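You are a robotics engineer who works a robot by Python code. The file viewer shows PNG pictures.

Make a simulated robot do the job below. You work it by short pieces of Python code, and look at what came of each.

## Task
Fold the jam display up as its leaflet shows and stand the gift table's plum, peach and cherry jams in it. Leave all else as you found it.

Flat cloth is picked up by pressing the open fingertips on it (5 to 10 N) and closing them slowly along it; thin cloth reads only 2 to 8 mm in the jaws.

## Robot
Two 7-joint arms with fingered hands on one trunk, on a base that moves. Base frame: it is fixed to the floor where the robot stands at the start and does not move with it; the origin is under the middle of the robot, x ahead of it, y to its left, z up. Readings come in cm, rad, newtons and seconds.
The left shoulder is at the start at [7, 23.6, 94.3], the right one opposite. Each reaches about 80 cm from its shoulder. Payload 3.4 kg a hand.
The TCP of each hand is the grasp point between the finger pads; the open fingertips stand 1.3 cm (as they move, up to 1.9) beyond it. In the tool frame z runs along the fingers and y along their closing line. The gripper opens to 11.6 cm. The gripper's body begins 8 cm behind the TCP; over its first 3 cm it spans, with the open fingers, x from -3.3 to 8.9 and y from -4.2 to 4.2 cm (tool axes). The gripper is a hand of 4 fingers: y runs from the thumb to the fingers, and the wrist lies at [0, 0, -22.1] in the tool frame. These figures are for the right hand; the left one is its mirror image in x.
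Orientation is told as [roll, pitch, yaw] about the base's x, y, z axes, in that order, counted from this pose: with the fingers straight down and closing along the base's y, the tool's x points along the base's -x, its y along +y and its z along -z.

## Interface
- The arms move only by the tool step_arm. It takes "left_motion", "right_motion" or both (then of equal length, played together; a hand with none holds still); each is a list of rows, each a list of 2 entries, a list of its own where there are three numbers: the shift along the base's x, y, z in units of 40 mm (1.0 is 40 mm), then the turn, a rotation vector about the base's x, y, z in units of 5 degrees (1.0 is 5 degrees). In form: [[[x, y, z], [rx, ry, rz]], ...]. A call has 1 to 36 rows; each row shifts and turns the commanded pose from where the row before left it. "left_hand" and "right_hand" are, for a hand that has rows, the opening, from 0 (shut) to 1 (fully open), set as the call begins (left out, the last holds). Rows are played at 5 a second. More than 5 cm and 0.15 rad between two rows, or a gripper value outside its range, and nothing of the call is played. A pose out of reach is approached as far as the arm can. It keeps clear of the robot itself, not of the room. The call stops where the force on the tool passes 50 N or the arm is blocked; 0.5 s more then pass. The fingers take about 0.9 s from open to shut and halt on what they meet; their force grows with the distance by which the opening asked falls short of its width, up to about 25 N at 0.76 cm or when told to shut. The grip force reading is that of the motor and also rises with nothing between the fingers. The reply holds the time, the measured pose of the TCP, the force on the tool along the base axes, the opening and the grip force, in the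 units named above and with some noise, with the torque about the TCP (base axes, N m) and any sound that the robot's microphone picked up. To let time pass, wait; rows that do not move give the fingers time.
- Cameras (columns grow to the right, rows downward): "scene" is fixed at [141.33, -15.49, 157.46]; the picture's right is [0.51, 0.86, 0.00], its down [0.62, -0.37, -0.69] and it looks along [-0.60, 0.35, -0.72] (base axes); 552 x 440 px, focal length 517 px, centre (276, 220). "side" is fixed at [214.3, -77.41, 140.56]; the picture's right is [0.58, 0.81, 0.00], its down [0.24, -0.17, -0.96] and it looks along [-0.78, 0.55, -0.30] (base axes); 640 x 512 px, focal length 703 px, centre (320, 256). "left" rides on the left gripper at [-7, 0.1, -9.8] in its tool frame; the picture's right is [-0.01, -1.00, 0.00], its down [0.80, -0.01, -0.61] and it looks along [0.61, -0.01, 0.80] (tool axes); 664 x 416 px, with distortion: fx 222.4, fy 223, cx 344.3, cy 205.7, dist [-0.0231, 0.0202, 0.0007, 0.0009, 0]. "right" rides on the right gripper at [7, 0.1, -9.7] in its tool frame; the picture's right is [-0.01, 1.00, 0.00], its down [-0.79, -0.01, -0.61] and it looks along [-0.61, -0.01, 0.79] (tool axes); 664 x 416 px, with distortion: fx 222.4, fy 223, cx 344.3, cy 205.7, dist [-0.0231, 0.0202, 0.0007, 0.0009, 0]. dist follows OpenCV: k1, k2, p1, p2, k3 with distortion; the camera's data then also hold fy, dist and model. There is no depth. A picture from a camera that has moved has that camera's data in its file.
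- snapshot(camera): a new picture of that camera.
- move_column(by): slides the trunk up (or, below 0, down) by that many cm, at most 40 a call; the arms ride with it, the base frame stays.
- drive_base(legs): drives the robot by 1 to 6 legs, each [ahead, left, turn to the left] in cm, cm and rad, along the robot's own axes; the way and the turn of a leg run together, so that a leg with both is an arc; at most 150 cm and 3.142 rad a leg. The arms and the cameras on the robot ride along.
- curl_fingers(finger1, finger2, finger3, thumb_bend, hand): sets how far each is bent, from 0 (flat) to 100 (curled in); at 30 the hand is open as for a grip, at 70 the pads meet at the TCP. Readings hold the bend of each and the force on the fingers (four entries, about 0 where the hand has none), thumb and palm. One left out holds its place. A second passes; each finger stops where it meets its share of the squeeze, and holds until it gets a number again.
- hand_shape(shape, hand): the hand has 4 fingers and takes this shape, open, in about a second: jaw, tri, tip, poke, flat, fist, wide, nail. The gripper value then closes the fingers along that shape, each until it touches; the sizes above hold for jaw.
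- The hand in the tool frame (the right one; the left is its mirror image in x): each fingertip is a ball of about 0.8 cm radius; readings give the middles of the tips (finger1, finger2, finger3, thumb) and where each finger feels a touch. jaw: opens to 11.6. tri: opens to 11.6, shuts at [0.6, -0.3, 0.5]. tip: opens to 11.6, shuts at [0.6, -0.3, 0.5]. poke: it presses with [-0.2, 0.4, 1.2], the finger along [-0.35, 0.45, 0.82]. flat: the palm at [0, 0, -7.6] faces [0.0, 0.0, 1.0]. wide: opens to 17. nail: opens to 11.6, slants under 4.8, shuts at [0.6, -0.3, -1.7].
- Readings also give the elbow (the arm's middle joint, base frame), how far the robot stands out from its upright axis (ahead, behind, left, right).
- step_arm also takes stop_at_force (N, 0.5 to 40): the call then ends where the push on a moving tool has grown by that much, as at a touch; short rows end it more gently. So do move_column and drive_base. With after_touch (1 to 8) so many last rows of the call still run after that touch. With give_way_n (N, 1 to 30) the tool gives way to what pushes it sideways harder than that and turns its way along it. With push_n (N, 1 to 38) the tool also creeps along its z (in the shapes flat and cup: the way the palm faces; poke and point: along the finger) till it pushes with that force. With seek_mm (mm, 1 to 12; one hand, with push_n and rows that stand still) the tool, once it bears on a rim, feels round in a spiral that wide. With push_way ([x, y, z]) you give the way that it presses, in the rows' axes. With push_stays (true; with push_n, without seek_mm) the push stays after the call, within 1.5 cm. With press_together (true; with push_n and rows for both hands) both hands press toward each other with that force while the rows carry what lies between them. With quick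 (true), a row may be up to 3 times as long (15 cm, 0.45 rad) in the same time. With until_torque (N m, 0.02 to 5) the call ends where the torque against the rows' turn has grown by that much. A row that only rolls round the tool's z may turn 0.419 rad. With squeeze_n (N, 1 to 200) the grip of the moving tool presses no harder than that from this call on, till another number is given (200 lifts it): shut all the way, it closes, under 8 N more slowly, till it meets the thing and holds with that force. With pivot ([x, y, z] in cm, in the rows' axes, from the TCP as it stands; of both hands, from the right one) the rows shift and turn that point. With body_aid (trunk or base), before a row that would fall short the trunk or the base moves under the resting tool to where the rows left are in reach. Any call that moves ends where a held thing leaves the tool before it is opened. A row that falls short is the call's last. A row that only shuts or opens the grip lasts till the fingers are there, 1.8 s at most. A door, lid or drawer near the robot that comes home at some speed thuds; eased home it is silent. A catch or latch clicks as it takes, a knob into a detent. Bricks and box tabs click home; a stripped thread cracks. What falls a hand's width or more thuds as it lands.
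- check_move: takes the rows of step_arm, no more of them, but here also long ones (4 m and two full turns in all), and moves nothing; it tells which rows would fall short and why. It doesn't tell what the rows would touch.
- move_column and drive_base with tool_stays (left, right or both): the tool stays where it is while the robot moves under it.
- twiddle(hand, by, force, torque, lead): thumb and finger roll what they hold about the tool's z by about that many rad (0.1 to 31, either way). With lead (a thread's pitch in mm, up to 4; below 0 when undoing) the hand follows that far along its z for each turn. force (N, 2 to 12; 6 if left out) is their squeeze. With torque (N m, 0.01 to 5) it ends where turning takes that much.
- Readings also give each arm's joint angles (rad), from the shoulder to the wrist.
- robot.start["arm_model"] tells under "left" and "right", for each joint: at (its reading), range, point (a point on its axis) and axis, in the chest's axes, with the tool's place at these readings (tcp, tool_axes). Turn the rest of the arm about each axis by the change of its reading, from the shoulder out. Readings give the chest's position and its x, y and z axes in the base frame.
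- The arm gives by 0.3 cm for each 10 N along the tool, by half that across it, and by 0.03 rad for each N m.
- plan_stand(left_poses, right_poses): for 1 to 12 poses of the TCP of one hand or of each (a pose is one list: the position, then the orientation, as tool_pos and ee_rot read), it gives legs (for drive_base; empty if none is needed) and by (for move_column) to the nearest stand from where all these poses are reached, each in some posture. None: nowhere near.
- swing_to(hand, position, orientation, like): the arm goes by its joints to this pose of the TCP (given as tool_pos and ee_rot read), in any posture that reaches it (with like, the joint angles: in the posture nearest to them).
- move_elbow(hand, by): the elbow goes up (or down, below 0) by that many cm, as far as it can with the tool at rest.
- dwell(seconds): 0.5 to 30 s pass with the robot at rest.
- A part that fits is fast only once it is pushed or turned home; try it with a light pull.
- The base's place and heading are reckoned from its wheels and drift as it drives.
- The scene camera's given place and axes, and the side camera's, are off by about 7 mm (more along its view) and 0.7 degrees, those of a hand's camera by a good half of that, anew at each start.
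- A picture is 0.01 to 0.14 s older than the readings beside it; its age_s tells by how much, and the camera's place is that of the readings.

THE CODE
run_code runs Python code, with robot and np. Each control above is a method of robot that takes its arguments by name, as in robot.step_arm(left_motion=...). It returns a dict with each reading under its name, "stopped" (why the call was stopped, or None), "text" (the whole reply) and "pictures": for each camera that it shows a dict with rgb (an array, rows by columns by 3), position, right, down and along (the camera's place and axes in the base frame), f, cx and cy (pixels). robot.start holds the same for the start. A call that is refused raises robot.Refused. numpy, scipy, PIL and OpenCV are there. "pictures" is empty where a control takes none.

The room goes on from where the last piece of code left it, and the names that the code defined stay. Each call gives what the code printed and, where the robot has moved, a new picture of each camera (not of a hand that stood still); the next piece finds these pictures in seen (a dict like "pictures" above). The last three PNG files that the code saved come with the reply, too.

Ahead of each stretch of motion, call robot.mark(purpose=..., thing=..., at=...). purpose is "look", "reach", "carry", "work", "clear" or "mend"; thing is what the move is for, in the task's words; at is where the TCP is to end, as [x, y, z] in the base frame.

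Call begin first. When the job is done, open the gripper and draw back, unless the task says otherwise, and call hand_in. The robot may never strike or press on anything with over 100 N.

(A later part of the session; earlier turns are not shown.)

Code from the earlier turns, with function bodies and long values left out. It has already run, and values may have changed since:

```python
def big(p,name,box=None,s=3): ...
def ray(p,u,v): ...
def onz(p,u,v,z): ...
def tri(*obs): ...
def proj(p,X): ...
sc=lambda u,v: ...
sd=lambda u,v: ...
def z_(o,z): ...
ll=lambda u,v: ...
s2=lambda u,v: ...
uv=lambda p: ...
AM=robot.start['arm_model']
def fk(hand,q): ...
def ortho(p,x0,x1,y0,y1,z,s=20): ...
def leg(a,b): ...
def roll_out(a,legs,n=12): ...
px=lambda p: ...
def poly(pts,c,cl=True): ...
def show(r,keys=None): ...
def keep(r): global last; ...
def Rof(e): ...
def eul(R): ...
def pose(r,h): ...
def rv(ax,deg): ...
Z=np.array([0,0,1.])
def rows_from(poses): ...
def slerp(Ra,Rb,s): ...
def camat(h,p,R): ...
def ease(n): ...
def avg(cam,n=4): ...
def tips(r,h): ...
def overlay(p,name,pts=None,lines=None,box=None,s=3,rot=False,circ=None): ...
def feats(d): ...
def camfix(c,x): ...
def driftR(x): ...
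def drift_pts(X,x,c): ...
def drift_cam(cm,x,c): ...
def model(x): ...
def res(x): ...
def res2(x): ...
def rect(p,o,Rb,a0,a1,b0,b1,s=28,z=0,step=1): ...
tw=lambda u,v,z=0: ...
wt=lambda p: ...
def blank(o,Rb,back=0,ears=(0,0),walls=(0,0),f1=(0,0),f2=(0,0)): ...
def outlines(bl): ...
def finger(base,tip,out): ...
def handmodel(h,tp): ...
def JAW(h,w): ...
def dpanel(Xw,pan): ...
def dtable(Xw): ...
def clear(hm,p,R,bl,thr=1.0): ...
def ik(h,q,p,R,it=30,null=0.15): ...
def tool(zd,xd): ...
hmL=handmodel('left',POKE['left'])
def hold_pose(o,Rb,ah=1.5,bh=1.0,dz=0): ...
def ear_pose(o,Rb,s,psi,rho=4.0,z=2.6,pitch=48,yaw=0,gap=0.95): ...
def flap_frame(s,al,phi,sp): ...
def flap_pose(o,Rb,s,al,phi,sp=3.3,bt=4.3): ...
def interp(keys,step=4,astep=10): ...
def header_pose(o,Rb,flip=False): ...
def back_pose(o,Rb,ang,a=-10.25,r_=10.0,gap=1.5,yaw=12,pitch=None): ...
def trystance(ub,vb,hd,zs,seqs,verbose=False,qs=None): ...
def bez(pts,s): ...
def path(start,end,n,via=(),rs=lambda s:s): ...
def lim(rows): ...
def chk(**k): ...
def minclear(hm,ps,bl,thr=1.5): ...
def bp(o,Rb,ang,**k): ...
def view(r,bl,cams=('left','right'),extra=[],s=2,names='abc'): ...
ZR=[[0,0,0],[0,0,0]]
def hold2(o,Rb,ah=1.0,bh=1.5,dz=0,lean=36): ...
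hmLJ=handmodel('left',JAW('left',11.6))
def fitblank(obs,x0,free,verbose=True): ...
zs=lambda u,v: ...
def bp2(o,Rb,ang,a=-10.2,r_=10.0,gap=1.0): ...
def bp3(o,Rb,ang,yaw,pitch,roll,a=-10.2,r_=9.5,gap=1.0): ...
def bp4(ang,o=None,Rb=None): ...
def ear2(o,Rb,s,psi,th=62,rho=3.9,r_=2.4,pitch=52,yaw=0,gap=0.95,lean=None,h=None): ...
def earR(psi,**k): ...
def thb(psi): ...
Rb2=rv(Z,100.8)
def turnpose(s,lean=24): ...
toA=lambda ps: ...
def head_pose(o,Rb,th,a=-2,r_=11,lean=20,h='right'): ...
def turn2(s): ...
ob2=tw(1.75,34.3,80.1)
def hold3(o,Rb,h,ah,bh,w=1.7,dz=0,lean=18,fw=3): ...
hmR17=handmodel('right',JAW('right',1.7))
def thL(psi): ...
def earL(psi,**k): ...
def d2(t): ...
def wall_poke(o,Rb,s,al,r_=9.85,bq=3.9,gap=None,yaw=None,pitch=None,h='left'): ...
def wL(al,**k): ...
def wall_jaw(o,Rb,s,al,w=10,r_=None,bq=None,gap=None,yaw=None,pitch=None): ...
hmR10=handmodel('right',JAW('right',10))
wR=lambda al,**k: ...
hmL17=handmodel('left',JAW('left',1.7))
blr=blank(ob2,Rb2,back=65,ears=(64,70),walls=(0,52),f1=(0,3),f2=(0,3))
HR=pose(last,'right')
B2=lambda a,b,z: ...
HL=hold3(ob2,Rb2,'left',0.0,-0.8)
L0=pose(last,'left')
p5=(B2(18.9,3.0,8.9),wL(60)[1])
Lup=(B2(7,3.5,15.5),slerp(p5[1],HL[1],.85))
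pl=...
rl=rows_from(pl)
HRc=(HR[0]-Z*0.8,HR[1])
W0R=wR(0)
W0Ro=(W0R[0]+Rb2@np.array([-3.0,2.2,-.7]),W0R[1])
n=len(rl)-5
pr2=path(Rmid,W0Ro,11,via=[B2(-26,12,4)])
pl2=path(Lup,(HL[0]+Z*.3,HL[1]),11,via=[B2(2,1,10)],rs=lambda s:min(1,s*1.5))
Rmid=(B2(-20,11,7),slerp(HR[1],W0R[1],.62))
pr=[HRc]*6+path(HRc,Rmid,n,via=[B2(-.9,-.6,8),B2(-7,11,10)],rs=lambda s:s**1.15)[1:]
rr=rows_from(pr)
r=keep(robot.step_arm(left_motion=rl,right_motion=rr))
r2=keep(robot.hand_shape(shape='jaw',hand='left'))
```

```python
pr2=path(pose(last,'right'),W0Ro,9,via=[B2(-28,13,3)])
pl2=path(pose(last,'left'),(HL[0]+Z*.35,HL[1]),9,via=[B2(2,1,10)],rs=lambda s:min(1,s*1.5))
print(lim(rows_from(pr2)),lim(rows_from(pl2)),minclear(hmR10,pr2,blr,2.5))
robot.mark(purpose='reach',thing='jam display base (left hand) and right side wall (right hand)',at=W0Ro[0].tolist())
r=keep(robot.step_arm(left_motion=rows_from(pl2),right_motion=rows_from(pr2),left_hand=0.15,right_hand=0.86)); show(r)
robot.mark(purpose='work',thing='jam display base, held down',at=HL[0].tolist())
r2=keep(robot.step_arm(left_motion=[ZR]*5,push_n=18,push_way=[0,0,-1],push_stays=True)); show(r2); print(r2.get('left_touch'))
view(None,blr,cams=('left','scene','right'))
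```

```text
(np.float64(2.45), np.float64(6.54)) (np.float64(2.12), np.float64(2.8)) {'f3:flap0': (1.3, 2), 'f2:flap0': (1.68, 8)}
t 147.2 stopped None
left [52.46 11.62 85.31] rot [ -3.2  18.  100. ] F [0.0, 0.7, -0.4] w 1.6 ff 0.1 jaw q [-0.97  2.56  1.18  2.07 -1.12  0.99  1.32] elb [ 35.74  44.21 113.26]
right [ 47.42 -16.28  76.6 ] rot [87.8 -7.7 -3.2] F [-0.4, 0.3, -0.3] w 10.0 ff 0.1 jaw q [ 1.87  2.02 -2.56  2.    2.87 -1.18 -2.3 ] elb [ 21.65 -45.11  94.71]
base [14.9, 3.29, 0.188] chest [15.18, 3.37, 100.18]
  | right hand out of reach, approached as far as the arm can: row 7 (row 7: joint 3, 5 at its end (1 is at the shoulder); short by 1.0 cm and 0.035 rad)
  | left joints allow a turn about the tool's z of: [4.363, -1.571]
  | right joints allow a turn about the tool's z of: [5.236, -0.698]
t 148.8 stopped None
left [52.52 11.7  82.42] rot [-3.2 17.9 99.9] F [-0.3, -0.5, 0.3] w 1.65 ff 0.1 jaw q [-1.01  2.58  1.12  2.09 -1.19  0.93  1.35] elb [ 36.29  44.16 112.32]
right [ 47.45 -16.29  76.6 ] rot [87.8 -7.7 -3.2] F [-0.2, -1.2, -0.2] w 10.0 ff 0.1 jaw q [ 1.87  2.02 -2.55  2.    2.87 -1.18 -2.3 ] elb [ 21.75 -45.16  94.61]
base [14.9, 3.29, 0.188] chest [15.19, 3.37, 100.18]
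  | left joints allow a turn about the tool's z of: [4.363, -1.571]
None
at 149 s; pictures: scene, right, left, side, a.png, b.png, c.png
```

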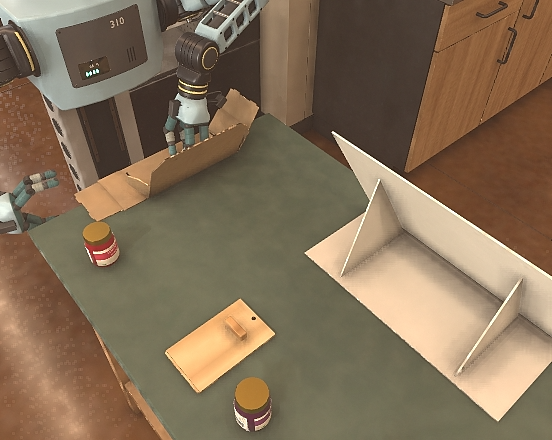

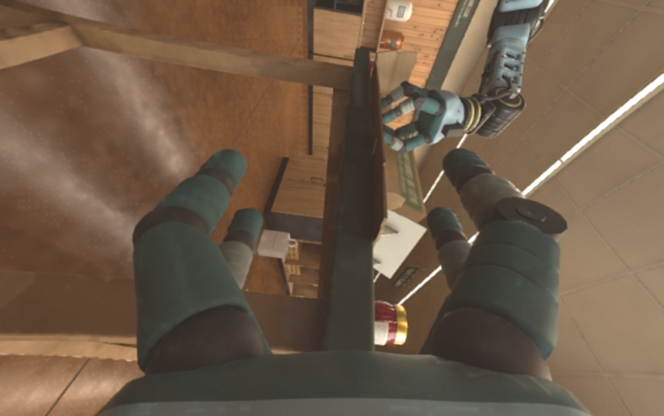

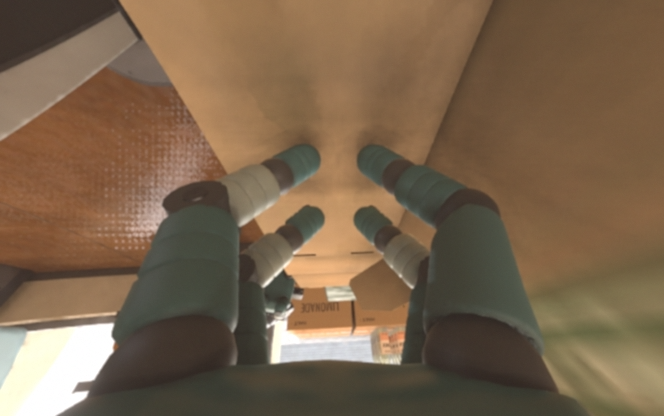

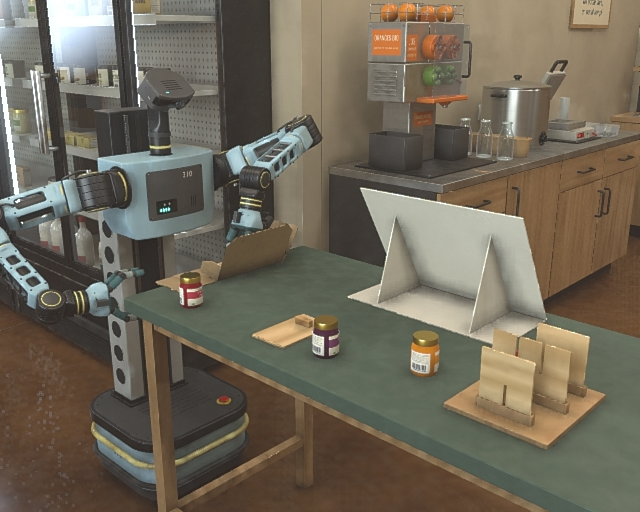

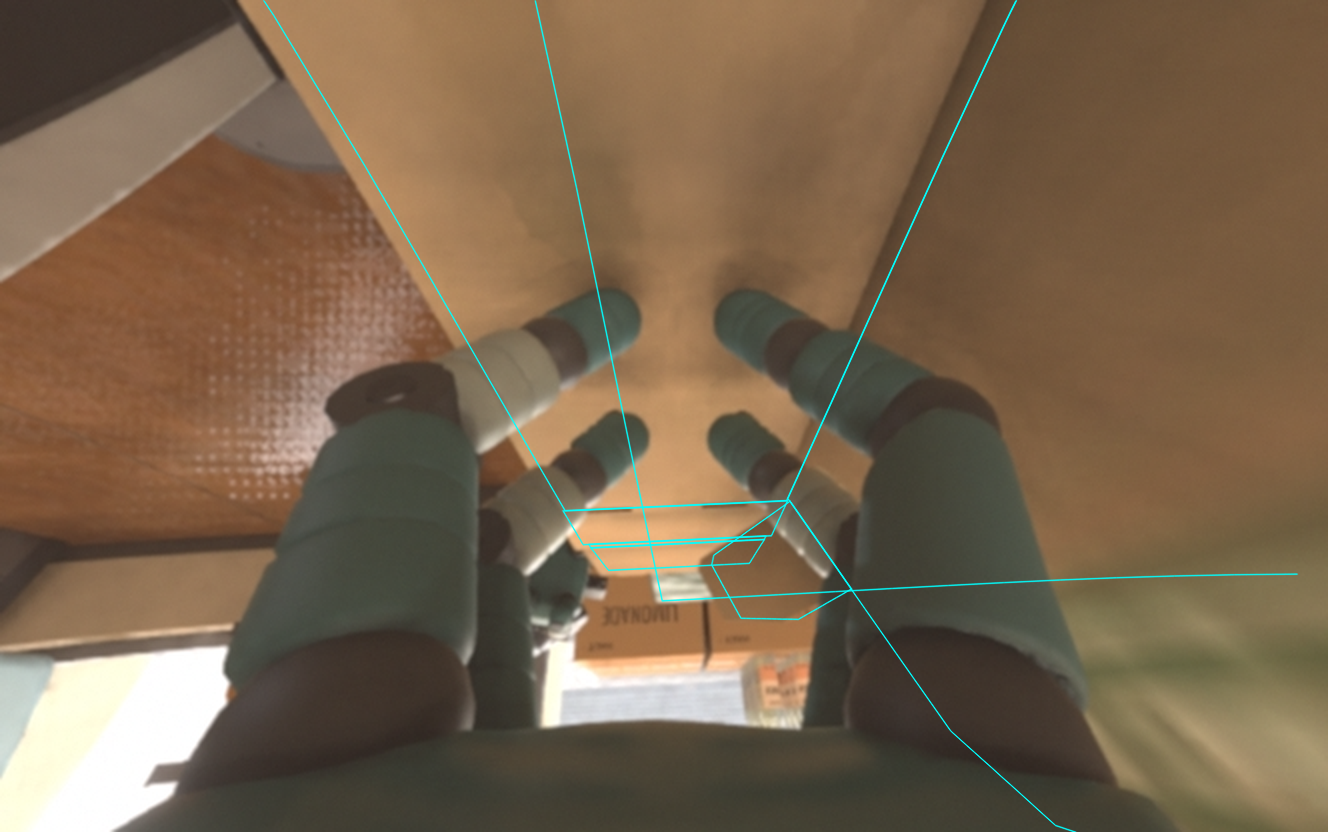

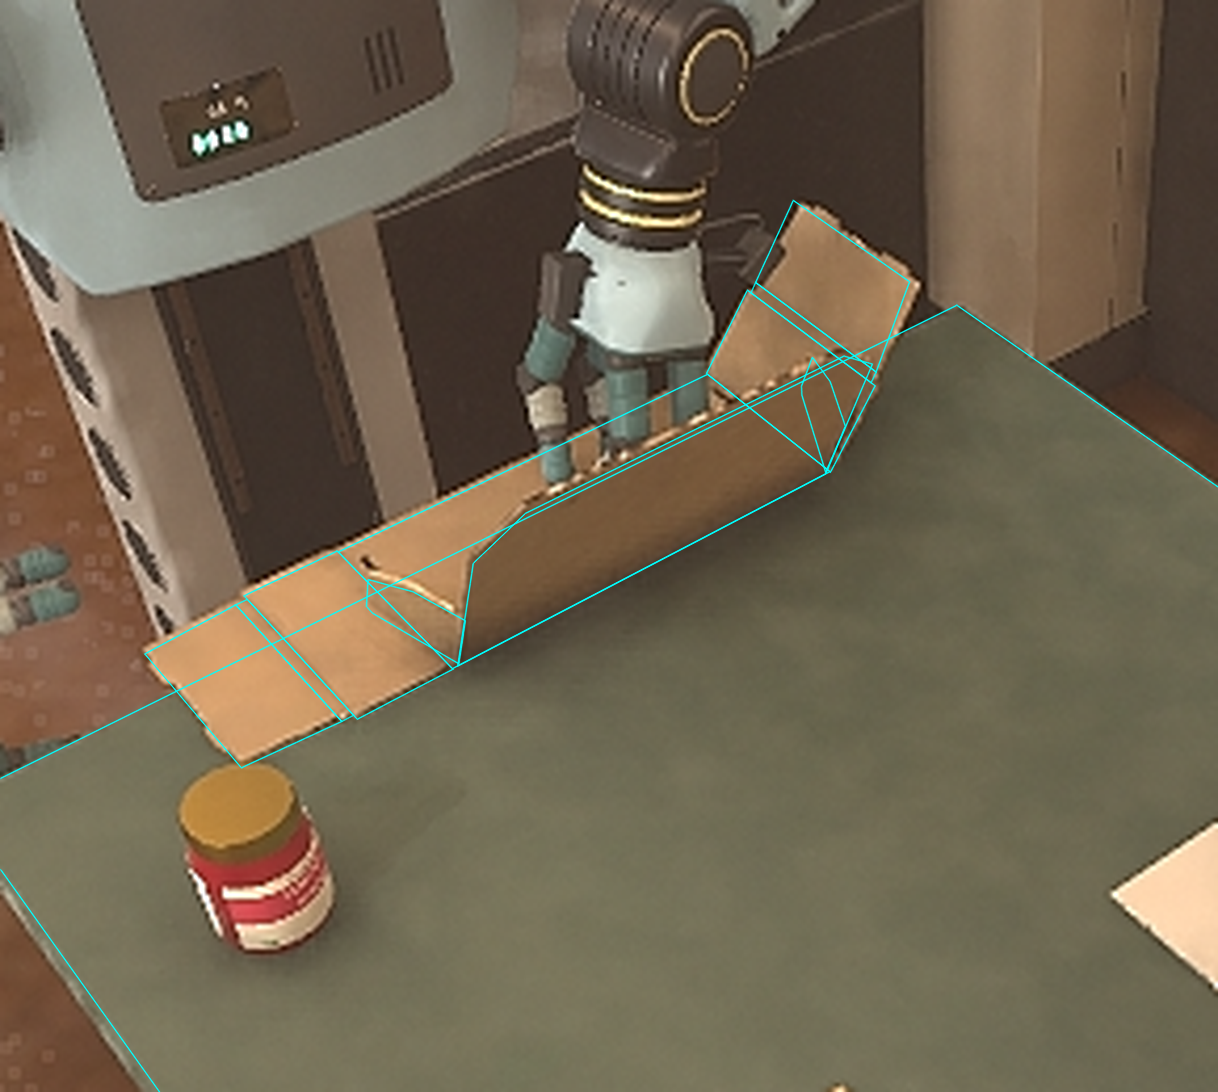

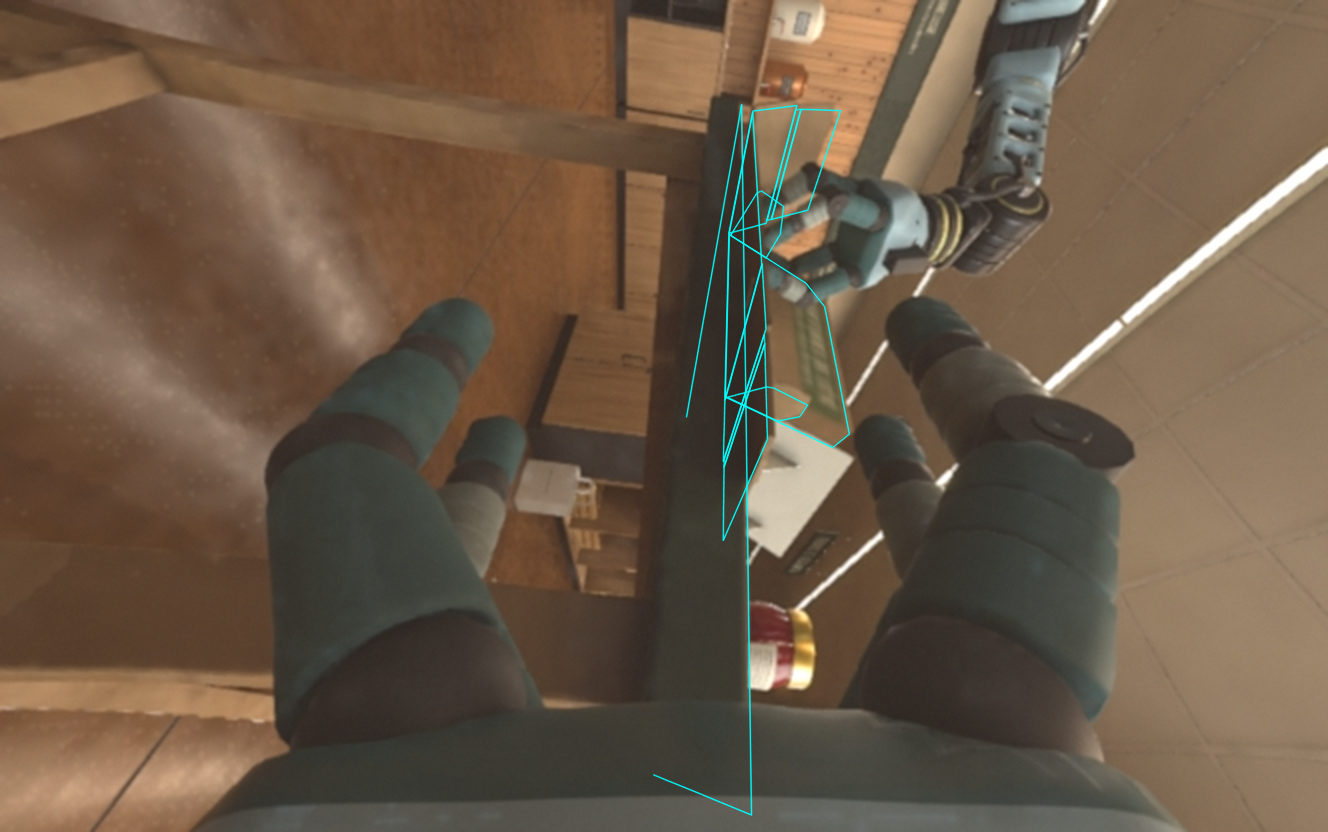

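```python
print(AM['right']['range']); print(AM['left']['range'])
chk(right_motion=[ZR]); print(tips(last,'right') if 'right_fingertips' in last else [k for k in last.keys()])
pR=pose(last,'right'); print(np.round(Rb2.T@(pR[0]-ob2),2), np.round((np.array(JAW('right',10))@pR[1].T+pR[0]-ob2)@Rb2,2))
def toch(p,R,r=None):
    r=r or last; c=np.array(r['chest position']); Rc=rv(Z,np.degrees(r['robot x, y, heading'][2])); return Rc.T@(p-c),Rc.T@R
q0=np.array(last['right_joint angles'])
for yaw in (10,20,30,40):
  for pitch in (-2,5,12):
    for roll in (0,10,20):
        p,R=wR(0,yaw=yaw,pitch=pitch); ball=p+R@np.array(JAW('right',10)[1]); R=R@rv(Z,roll); p=ball-R@np.array(JAW('right',10)[1])
        q,e,el=ik('right',q0,*toch(p,R),it=40)
        print(yaw,pitch,roll,np.round(q,2),round(e,2),clear(hmR10,p,R,blr,1.0))
```

```text
[[-1.15192, 2.96706], [-0.40143, 2.56563], [-2.56563, 2.56563], [0.03491, 2.51327], [-2.86234, 2.86234], [-2.00713, 2.00713], [-3.00197, 3.00197]]
[[-1.15192, 2.96706], [-0.40143, 2.56563], [-2.56563, 2.56563], [0.03491, 2.51327], [-2.86234, 2.86234], [-2.00713, 2.00713], [-3.00197, 3.00197]]
every row is in reach
right fingertips at the last pose, as now bent (base frame): [[44.8, -15.3, 81.9], [48.6, -15.5, 82.4], [50.1, -16.0, 71.0], [46.3, -15.8, 70.5]]
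[[ 44.78 -15.49  81.92]
 [ 48.58 -15.61  82.5 ]
 [ 50.11 -16.15  71.07]
 [ 46.44 -15.98  70.53]]
[-25.71   9.98  -3.5 ] [[-24.12  12.32   1.96]
 [-25.03   8.67   2.47]
 [-25.84   7.26  -9.02]
 [-24.93  10.91  -9.53]]
10 -2 0 [ 0.67  1.45 -1.58  1.72  2.86 -1.23 -2.53] 18.3 {'f2:flap0': 0.7}
10 -2 10 [ 0.8   1.48 -1.73  1.76  2.86 -1.23 -2.39] 18.97 {'f2:flap0': 0.7}
10 -2 20 [ 0.96  1.51 -1.91  1.8   2.86 -1.22 -2.23] 19.22 {'f2:flap0': 0.7}
10 5 0 [ 1.09  1.53 -1.97  1.82  2.86 -1.11 -2.47] 15.07 {'f2:flap0': 0.7}
10 5 10 [ 1.32  1.57 -2.2   1.87  2.86 -1.1  -2.3 ] 14.55 {'f2:flap0': 0.7}
10 5 20 [ 1.75  1.63 -2.57  1.92  2.86 -1.06 -2.08] 10.85 {'f2:flap0': 0.7}
10 12 0 [ 1.83  1.67 -2.57  1.94  2.86 -0.98 -2.26] 4.7 {'f2:flap0': 0.57}
10 12 10 [ 1.86  1.74 -2.57  1.99  2.86 -0.98 -2.02] 1.89 {'f2:flap0': 0.57}
10 12 20 [ 1.79  1.78 -2.52  2.03  2.86 -0.98 -1.82] 0.81 {'f2:flap0': 0.55}
20 -2 0 [ 1.02  1.51 -2.03  1.77  2.86 -1.18 -2.7 ] 26.22 {'f2:flap0': 0.7}
20 -2 10 [ 1.15  1.53 -2.18  1.81  2.86 -1.17 -2.55] 26.05 {'f2:flap0': 0.7}
20 -2 20 [ 1.37  1.57 -2.4   1.86  2.86 -1.15 -2.38] 25.21 {'f2:flap0': 0.7}
20 5 0 [ 1.73  1.64 -2.57  1.92  2.86 -0.96 -2.57] 15.95 {'f2:flap0': 0.7}
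20 5 10 [ 1.94  1.85 -2.57  2.04  2.86 -0.88 -2.19] 11.11 {'f2:flap0': 0.7}
20 5 20 [ 1.92  1.91 -2.57  2.09  2.86 -0.88 -1.96] 8.94 {'f1:flap0': 0.95, 'f2:flap0': 0.7}
20 12 0 [ 1.87  1.87 -2.57  2.07  2.86 -0.83 -2.19] 2.99 {'f2:flap0': 0.56}
20 12 10 [ 1.82  1.91 -2.57  2.11  2.86 -0.82 -2.  ] 0.85 {'f2:flap0': 0.55}
20 12 20 [ 1.82  1.97 -2.56  2.16  2.8  -0.83 -1.77] 0.0 {'f1:flap0': 0.89, 'f2:flap0': 0.54}
30 -2 0 [ 2.1   2.15 -2.57  2.1   2.86 -0.84 -2.35] 19.21 {'f2:flap0': 0.7}
30 -2 10 [ 2.06  2.16 -2.57  2.13  2.86 -0.83 -2.18] 18.02 {'f2:flap0': 0.7}
30 -2 20 [ 2.02  2.16 -2.57  2.16  2.86 -0.83 -2.01] 16.58 {'f1:flap0': 0.72, 'f2:flap0': 0.7}
30 5 0 [ 1.98  2.07 -2.57  2.14  2.86 -0.75 -2.3 ] 12.74 {'f2:flap0': 0.7}
30 5 10 [ 1.94  2.08 -2.57  2.17  2.86 -0.74 -2.13] 11.37 {'f2:flap0': 0.7}
30 5 20 [ 1.9   2.1  -2.57  2.21  2.86 -0.73 -1.96] 9.75 {'f1:flap0': 0.64, 'f2:flap0': 0.7}
30 12 0 [ 1.83  2.02 -2.57  2.2   2.86 -0.67 -2.21] 3.38 {'f2:flap0': 0.55}
30 12 10 [ 1.8   2.06 -2.57  2.23  2.85 -0.66 -2.02] 2.26 {'f1:flap0': 0.99, 'f2:flap0': 0.54}
30 12 20 [ 1.79  2.11 -2.57  2.27  2.78 -0.66 -1.79] 1.6 {'f1:flap0': 0.56, 'f2:flap0': 0.53}
40 -2 0 [ 2.05  2.33 -2.57  2.19  2.86 -0.72 -2.38] 18.96 {'f2:flap0': 0.7}
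40 -2 10 [ 2.02  2.33 -2.57  2.23  2.86 -0.7  -2.23] 18.41 {'f1:flap0': 0.72, 'f2:flap0': 0.7}
40 -2 20 [ 1.98  2.34 -2.57  2.26  2.86 -0.69 -2.07] 17.59 {'f1:strip0': 0.95, 'f1:flap0': 0.35, 'f2:flap0': 0.7}
40 5 0 [ 1.94  2.24 -2.57  2.25  2.86 -0.61 -2.34] 13.61 {'f2:flap0': 0.7}
40 5 10 [ 1.91  2.25 -2.57  2.28  2.86 -0.59 -2.18] 13.02 {'f1:flap0': 0.68, 'f2:flap0': 0.7}
40 5 20 [ 1.88  2.26 -2.57  2.32  2.86 -0.58 -2.02] 12.16 {'f1:strip0': 0.79, 'f1:flap0': 0.24, 'f2:flap0': 0.7}
40 12 0 [ 1.83  2.19 -2.57  2.31  2.83 -0.51 -2.22] 6.34 {'f2:flap0': 0.55}
40 12 10 [ 1.79  2.2  -2.57  2.35  2.84 -0.49 -2.07] 5.73 {'f1:strip0': 1.0, 'f1:flap0': 0.64, 'f2:flap0': 0.54}
40 12 20 [ 1.76  2.22 -2.57  2.38  2.83 -0.48 -1.9 ] 4.97 {'f1:strip0': 0.64, 'f1:flap0': 0.14, 'f2:flap0': 0.53}
at 149 s; pictures: scene, side
```

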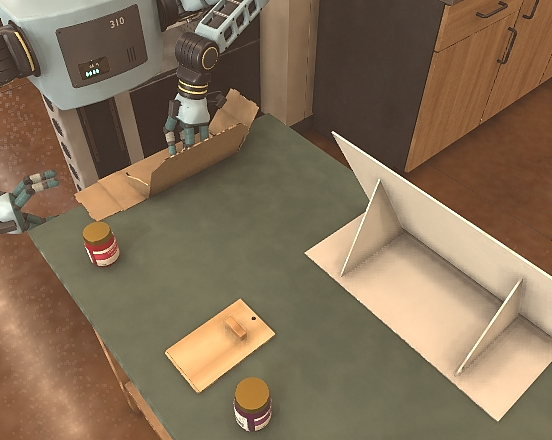

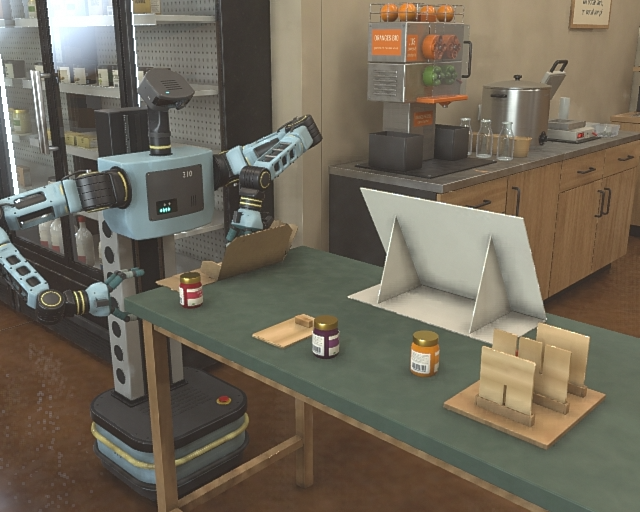

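```python
def wR2(al,**k):
    kk=dict(yaw=np.interp(al,[0,40,90],[14,12,8]),pitch=np.interp(al,[0,15,60,115],[18,18,26,44]),gap=np.interp(al,[0,12,25,50],[2.0,1.45,1.1,.95]))
    kk.update(k); p,R=wR(al,**kk); b_=np.array(JAW('right',10)[1]); ball=p+R@b_; R=R@rv(Z,np.interp(al,[0,50],[8,0])); return ball-R@b_,R
q=q0.copy()
W0R=wR2(0); W0Ro=(W0R[0]+Rb2@np.array([-2.8,2.0,-.2]),W0R[1])
for al,(p,R) in [('o',W0Ro)]+[(al,wR2(al)) for al in (0,6,14,23,33,43,52,60,70,80,90,100,110)]:
    q,e,el=ik('right',q,*toch(p,R),it=40); a_=0 if al=='o' else al; ee=min(8,a_/4)
    print(al,np.round(q,2),round(e,2),clear(hmR10,p,R,blank(ob2,Rb2,back=65,ears=(max(64,a_+10),64),walls=(max(0,a_-ee*1.1),48),f1=(ee,0),f2=(ee,0)),1.3))
def wrap(o,Rb,s,I,pitch,w,bq=0.):
    h='right' if s<0 else 'left'
    zd=np.array([-s*np.cos(np.radians(pitch)),0,-np.sin(np.radians(pitch))])
    R=Rb@tool(zd,[0,1 if h=='right' else -1,0]); t=np.array(JAW(h,w)[0]); t[0]=0
    return o+Rb@np.array([s*(11.85-I[0]),bq,I[1]])-R@t,R
WP=[((-7.5,6.3),22,4.5),((-4.2,8.6),28,5.4),((-.95,9.6),35,5.4),((2.3,9.3),40,5.4),((4.4,6.8),55,5.4),((4.2,3.5),80,3.7),((1.6,2.5),90,1.0)]
qa=q.copy(); qb=q.copy(); qb[4]-=np.pi; qb[5]*=-1; qb[6]+=np.pi
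for uu in (8,12):
  o3=tw(uu,34.3,80.1)
  for nm,qq,h,s in (('A',qa,'right',-1),('B',qb,'right',-1),('L',np.array([1.37,1.9,-1.75,2.35,-0.18,0.74,1.3]),'left',1)):
    for I,pt,w in WP:
        qq,e,el=ik(h,qq,*toch(*wrap(o3,Rb2,s,I,pt,w)),it=40); print(uu,nm,I,np.round(qq,2),round(e,2))
```

```text
o [ 1.66  1.92 -2.35  2.05  2.74 -0.98 -1.93] 0.0 {}
0 [ 1.59  1.8  -2.31  2.09  2.83 -0.85 -1.96] 0.0 {'f2:flap0': 0.78, 'f2:table': 1.25}
6 [ 1.55  1.82 -2.23  2.11  2.82 -0.87 -1.94] 0.0 {'f2:flap0': 0.65, 'f2:table': 1.23}
14 [ 1.55  1.85 -2.17  2.14  2.78 -0.89 -1.88] 0.0 {'f2:flap0': 0.33}
23 [ 1.56  1.89 -2.1   2.18  2.71 -0.9  -1.79] 0.0 {'f1:flap0': 1.23, 'f2:flap0': -0.01}
33 [ 1.57  1.91 -2.03  2.23  2.65 -0.91 -1.7 ] 0.0 {'f1:flap0': 1.15, 'f2:flap0': -0.22}
43 [ 1.57  1.91 -1.97  2.27  2.59 -0.9  -1.62] 0.0 {'f1:flap0': 1.06, 'f2:flap0': -0.29}
52 [ 1.57  1.89 -1.91  2.31  2.55 -0.9  -1.55] 0.0 {'f1:flap0': 0.97, 'f2:flap0': -0.35}
60 [ 1.56  1.87 -1.85  2.34  2.52 -0.89 -1.47] 0.0 {'f1:flap0': 0.89, 'f2:flap0': -0.36}
70 [ 1.54  1.85 -1.76  2.38  2.45 -0.88 -1.34] 0.0 {'f1:flap0': 0.91, 'f2:flap0': -0.36}
80 [ 1.51  1.81 -1.66  2.42  2.38 -0.88 -1.2 ] 0.0 {'f1:flap0': 0.93, 'f2:flap0': -0.36}
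90 [ 1.48  1.75 -1.57  2.44  2.3  -0.88 -1.06] 0.0 {'f1:flap0': 0.94, 'f2:flap0': -0.36}
100 [ 1.44  1.69 -1.48  2.47  2.21 -0.88 -0.9 ] 0.0 {'f1:flap0': 0.95, 'f2:flap0': -0.36}
110 [ 1.41  1.62 -1.41  2.5   2.1  -0.89 -0.74] 0.0 {'f1:flap0': 0.95, 'f2:flap0': -0.36}
8 A (-7.5, 6.3) [ 1.14  1.34 -1.32  1.71  2.67 -1.18 -1.58] 0.0
8 A (-4.2, 8.6) [ 1.12  1.3  -1.16  1.81  2.48 -1.15 -1.33] 0.0
8 A (-0.95, 9.6) [ 1.14  1.22 -1.08  1.88  2.28 -1.17 -1.08] 0.0
8 A (2.3, 9.3) [ 1.17  1.12 -1.05  1.92  2.12 -1.18 -0.9 ] 0.0
8 A (4.4, 6.8) [ 1.32  0.98 -1.16  1.93  1.88 -1.32 -0.66] 0.0
8 A (4.2, 3.5) [ 1.61  0.73 -1.44  1.86  1.72 -1.56 -0.43] 0.0
8 A (1.6, 2.5) [ 1.75  0.65 -1.62  1.83  1.72 -1.6  -0.4 ] 0.0
8 B (-7.5, 6.3) [ 1.27  1.34 -1.46  1.71 -0.44  1.17  1.54] 0.0
8 B (-4.2, 8.6) [ 1.33  1.32 -1.41  1.81 -0.59  1.12  1.76] 0.0
8 B (-0.95, 9.6) [ 1.42  1.25 -1.4   1.88 -0.76  1.1   2.  ] 0.0
8 B (2.3, 9.3) [ 1.47  1.17 -1.42  1.92 -0.89  1.08  2.16] 0.0
8 B (4.4, 6.8) [ 1.61  1.02 -1.51  1.93 -1.12  1.18  2.42] 0.0
8 B (4.2, 3.5) [ 1.82  0.73 -1.69  1.86 -1.3   1.41  2.68] 0.0
8 B (1.6, 2.5) [ 1.91  0.63 -1.81  1.83 -1.31  1.48  2.72] 0.0
8 L (-7.5, 6.3) [ 1.32  1.35 -1.52  1.69 -0.42  1.19  1.51] 0.0
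8 L (-4.2, 8.6) [ 1.37  1.33 -1.46  1.79 -0.57  1.13  1.73] 0.0
8 L (-0.95, 9.6) [ 1.44  1.27 -1.43  1.87 -0.74  1.11  1.97] 0.0
8 L (2.3, 9.3) [ 1.49  1.19 -1.44  1.91 -0.87  1.09  2.14] 0.0
8 L (4.4, 6.8) [ 1.62  1.04 -1.52  1.93 -1.11  1.19  2.4 ] 0.0
8 L (4.2, 3.5) [ 1.82  0.76 -1.69  1.87 -1.3   1.42  2.66] 0.0
8 L (1.6, 2.5) [ 1.91  0.66 -1.81  1.84 -1.32  1.48  2.7 ] 0.0
12 A (-7.5, 6.3) [ 1.11  1.19 -1.23  1.51  2.6  -1.25 -1.54] 0.0
12 A (-4.2, 8.6) [ 1.09  1.15 -1.07  1.62  2.41 -1.24 -1.31] 0.0
12 A (-0.95, 9.6) [ 1.13  1.07 -1.02  1.69  2.21 -1.26 -1.09] 0.0
12 A (2.3, 9.3) [ 1.17  0.98 -1.02  1.73  2.07 -1.27 -0.94] 0.0
12 A (4.4, 6.8) [ 1.33  0.87 -1.15  1.74  1.86 -1.37 -0.74] 0.0
12 A (4.2, 3.5) [ 1.61  0.65 -1.45  1.67  1.71 -1.57 -0.54] 0.0
12 A (1.6, 2.5) [ 1.73  0.58 -1.62  1.64  1.71 -1.6  -0.51] 0.0
12 B (-7.5, 6.3) [ 1.27  1.2  -1.44  1.51 -0.46  1.23  1.55] 0.0
12 B (-4.2, 8.6) [ 1.36  1.18 -1.42  1.62 -0.6   1.17  1.75] 0.0
12 B (-0.95, 9.6) [ 1.45  1.13 -1.43  1.69 -0.75  1.15  1.95] 0.0
12 B (2.3, 9.3) [ 1.51  1.05 -1.46  1.73 -0.86  1.12  2.1 ] 0.0
12 B (4.4, 6.8) [ 1.65  0.91 -1.56  1.74 -1.08  1.2   2.33] 0.0
12 B (4.2, 3.5) [ 1.83  0.65 -1.73  1.67 -1.27  1.41  2.56] 0.0
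12 B (1.6, 2.5) [ 1.9   0.56 -1.83  1.64 -1.3   1.48  2.6 ] 0.0
12 L (-7.5, 6.3) [ 1.35  1.21 -1.54  1.5  -0.41  1.24  1.51] 0.0
12 L (-4.2, 8.6) [ 1.42  1.2  -1.49  1.6  -0.56  1.18  1.71] 0.0
12 L (-0.95, 9.6) [ 1.5   1.14 -1.48  1.68 -0.72  1.15  1.92] 0.0
12 L (2.3, 9.3) [ 1.54  1.07 -1.49  1.72 -0.84  1.13  2.07] 0.0
12 L (4.4, 6.8) [ 1.66  0.94 -1.58  1.74 -1.06  1.2   2.3 ] 0.0
12 L (4.2, 3.5) [ 1.84  0.68 -1.74  1.68 -1.26  1.41  2.55] 0.0
12 L (1.6, 2.5) [ 1.9   0.58 -1.83  1.65 -1.3   1.48  2.59] 0.0
at 149 s; pictures: none, as the robot has not moved
```

```python
robot.mark(purpose='work',thing='jam display base, held down',at=HL[0].tolist())
r2=keep(robot.step_arm(left_motion=[ZR]*4,push_n=18,push_way=[0,0,-1],push_stays=True)); show(r2); print(r2.get('left_touch'))
pa=path(pose(last,'right'),W0Ro,4,via=[])
print(lim(rows_from(pa)),minclear(hmR10,pa,blr,2.5))
c=robot.check_move(right_motion=rows_from(pa+[(W0R[0]+Rb2@np.array([-1,.7,-.1]),W0R[1])]+[wR2(t) for t in (0,6,14,23,33,43,52,60,70,80,90,100,110)])); print(c['text'])
```

```text
t 150.3 stopped None
left [52.48 11.73 82.34] rot [ -2.8  17.6 100.1] F [-2.5, -1.1, 18.2] w 1.71 ff 0.0 jaw q [-1.03  2.58  1.13  2.08 -1.2   0.94  1.35] elb [ 36.65  44.24 111.58]
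right [ 47.28 -16.25  76.52] rot [87.8 -7.8 -3.2] F [-0.2, 1.2, 0.3] w 10.0 ff 0.1 jaw q [ 1.88  2.02 -2.56  2.    2.87 -1.18 -2.3 ] elb [ 21.75 -45.16  94.61]
base [14.9, 3.29, 0.188] chest [14.97, 3.35, 100.27]
  | left joints allow a turn about the tool's z of: [4.363, -1.571]
[[-2.26, 1.61, 1.29], None, None, None]
(np.float64(1.13), np.float64(6.63)) {'f2:flap0': (1.38, 3)}
every row is in reach
right fingertips at the last pose, as now bent (base frame): [[47.4, 0.5, 89.3], [51.2, 0.7, 89.3], [51.5, -7.1, 80.8], [47.7, -7.3, 80.8]]
at 150 s; pictures: scene, side
```

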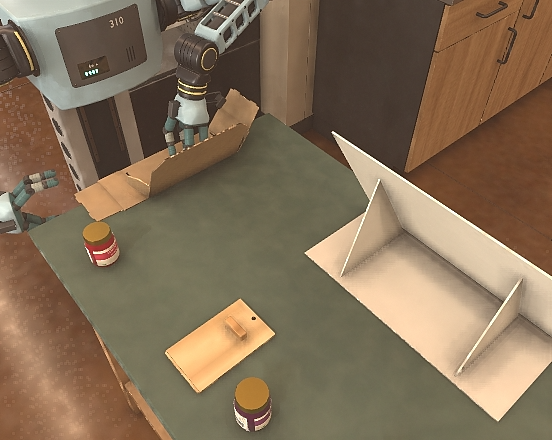

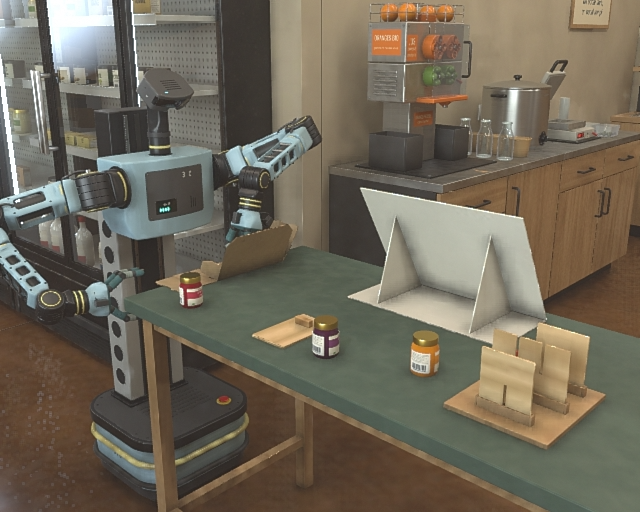

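```python
pw=pa+[(W0R[0]+Rb2@np.array([-1.8,1.3,-.2]),W0R[1]),(W0R[0]+Rb2@np.array([-.6,.4,-.1]),W0R[1])]+[wR2(t) for t in (0,6,14,23,33,43,52)]
robot.mark(purpose='work',thing='jam display right side wall',at=wR2(52)[0].tolist())
r=keep(robot.step_arm(right_motion=rows_from(pw))); show(r); print(r.get('right_touch'))
print(np.round(Rb2.T@(pose(r,'right')[0]-wR2(52)[0]),2))
bl=blank(ob2,Rb2,back=66,ears=(64,66),walls=(43,50),f1=(8,2),f2=(8,2))
view(r,bl,cams=('left','scene','right'))
```

```text
t 153.7 stopped None
left [52.53 11.69 82.29] rot [ -2.8  17.6 100.1] F [1.0, -1.2, 19.2] w 1.67 ff 0.1 jaw q [-1.08  2.56  1.19  2.08 -1.23  0.99  1.36] elb [ 36.59  44.68 110.61]
right [ 50.72 -10.94  82.03] rot [65.3  0.1 -0.2] F [0.0, -0.6, -1.7] w 10.01 ff 0.1 jaw q [ 1.7   1.9  -2.    2.31  2.51 -0.93 -1.5 ] elb [ 25.06 -45.69  98.12]
base [14.9, 3.29, 0.188] chest [15.0, 3.38, 100.13]
  | right joints allow a turn about the tool's z of: [4.712, -1.745]
[None, [-1.41, 6.48, 1.23], None, None]
[-0.02 -0.09  0.09]
at 154 s; pictures: scene, right, side, a.png, b.png, c.png
```

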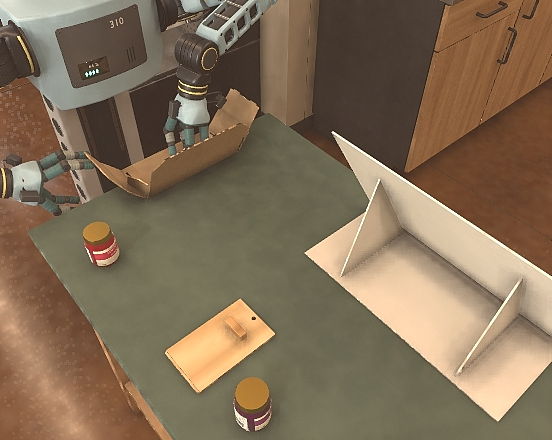

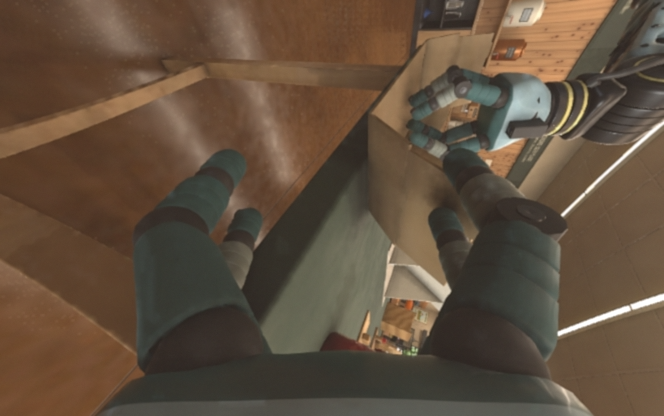

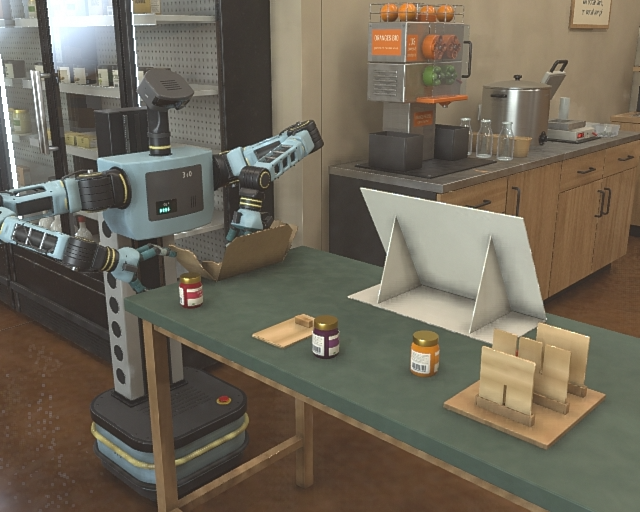

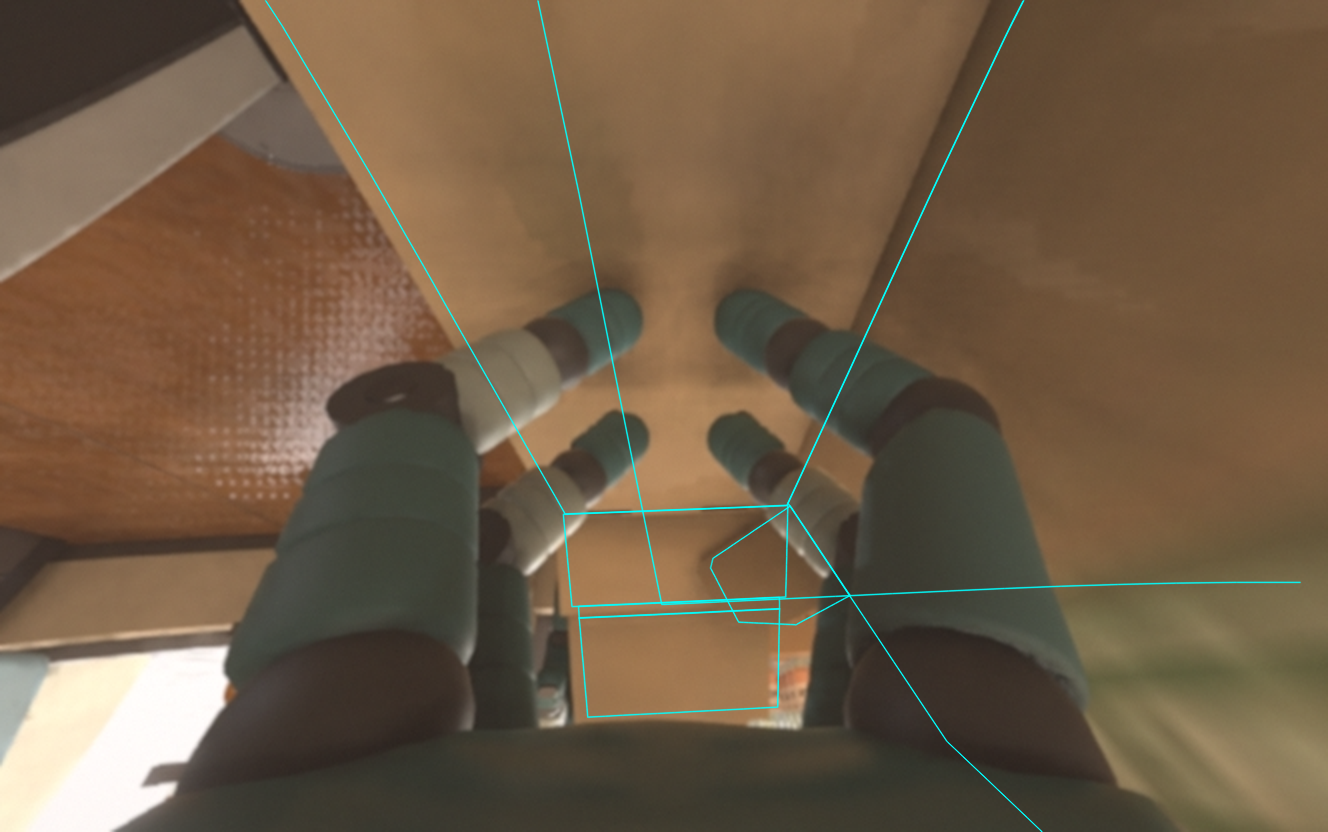

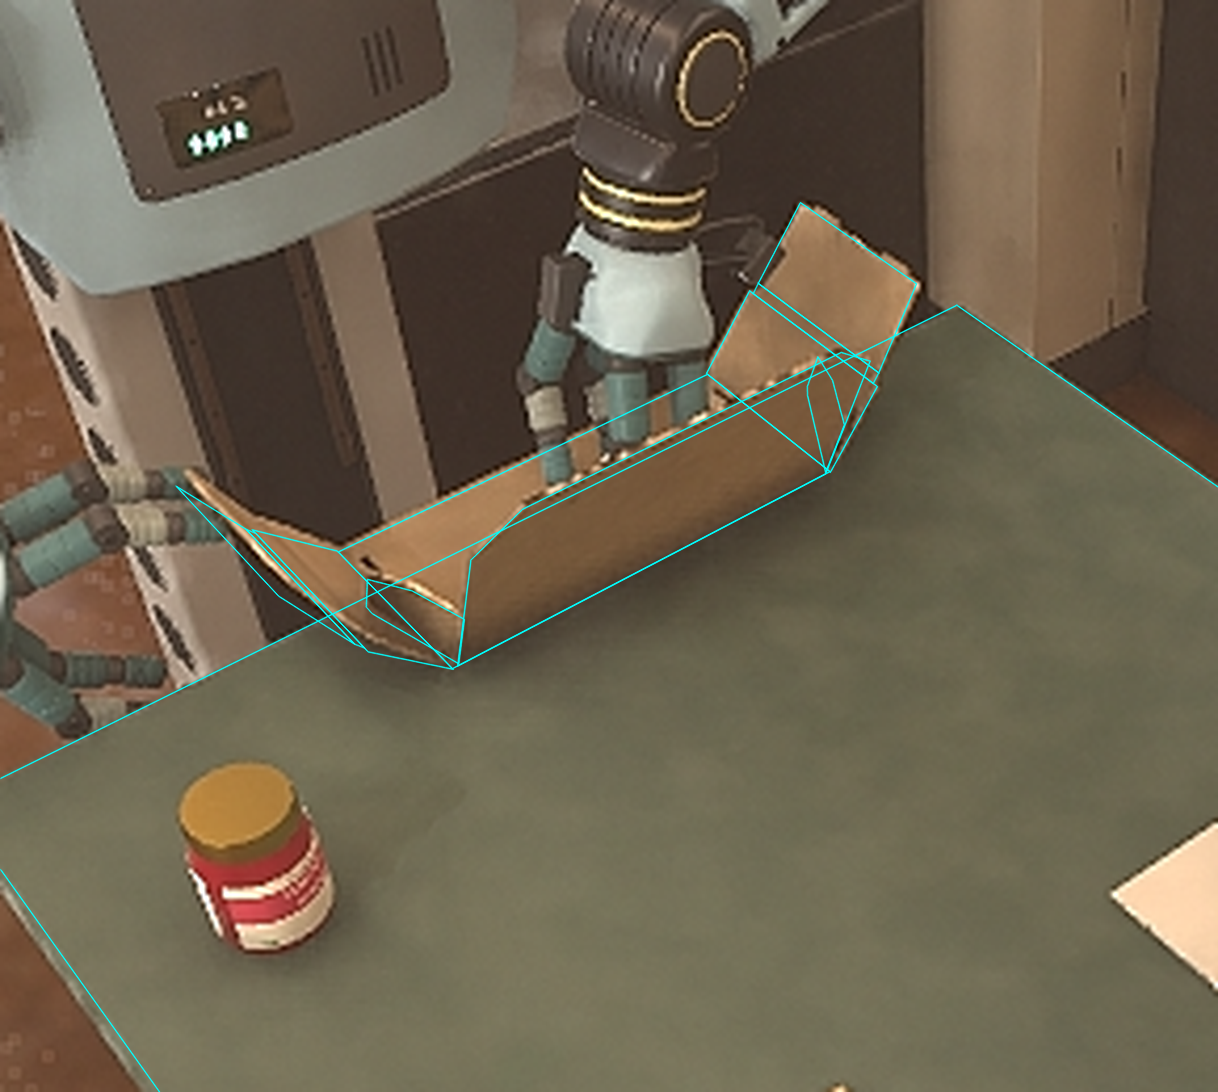

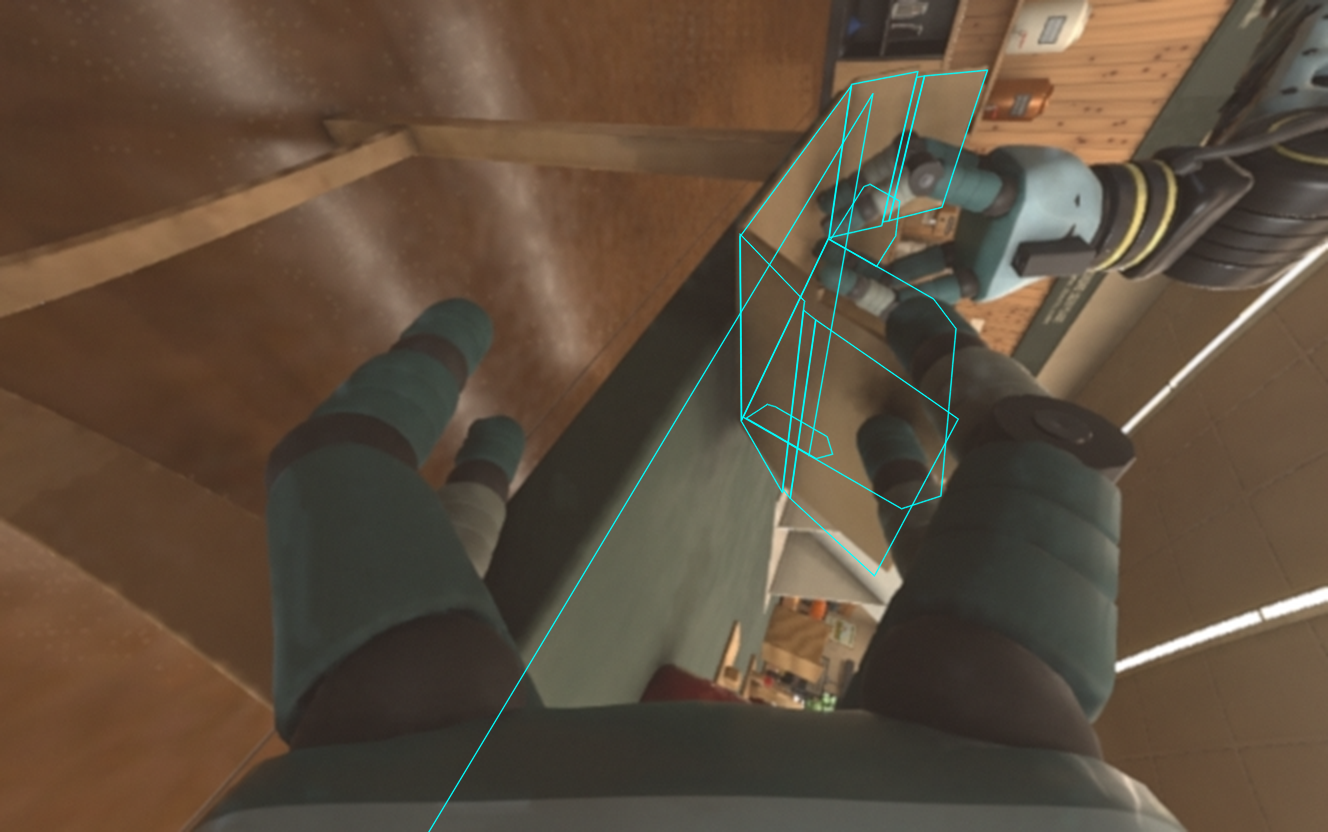

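```python
pw=[wR2(t) for t in (52,60,70,80,90,99,106,111)]
robot.mark(purpose='work',thing='jam display right side wall',at=wR2(111)[0].tolist())
r=keep(robot.step_arm(right_motion=rows_from(pw))); show(r); print(r.get('right_touch'))
bl=blank(ob2,Rb2,back=65,ears=(122,66),walls=(103,50),f1=(9,2),f2=(9,2))
view(r,bl,cams=('left','scene','right'))
```

```text
t 155.7 stopped None
left [52.67 11.7  82.47] rot [ -2.8  17.5 100. ] F [1.4, 0.8, 16.9] w 1.68 ff 0.0 jaw q [-1.08  2.56  1.19  2.08 -1.23  0.99  1.36] elb [ 36.76  44.51 110.57]
right [49.38 -3.54 85.4 ] rot [47.5  0.5  2.3] F [-0.3, -1.1, 0.2] w 9.95 ff 0.0 jaw q [ 1.7   1.61 -1.69  2.5   2.08 -0.9  -0.71] elb [ 33.26 -45.13 100.09]
base [14.9, 3.29, 0.188] chest [15.05, 3.42, 100.12]
  | right joints allow a turn about the tool's z of: [3.665, -2.269]
[None, [-1.41, 6.31, 1.11], None, None]
at 156 s; pictures: scene, right, side, a.png, b.png, c.png
```

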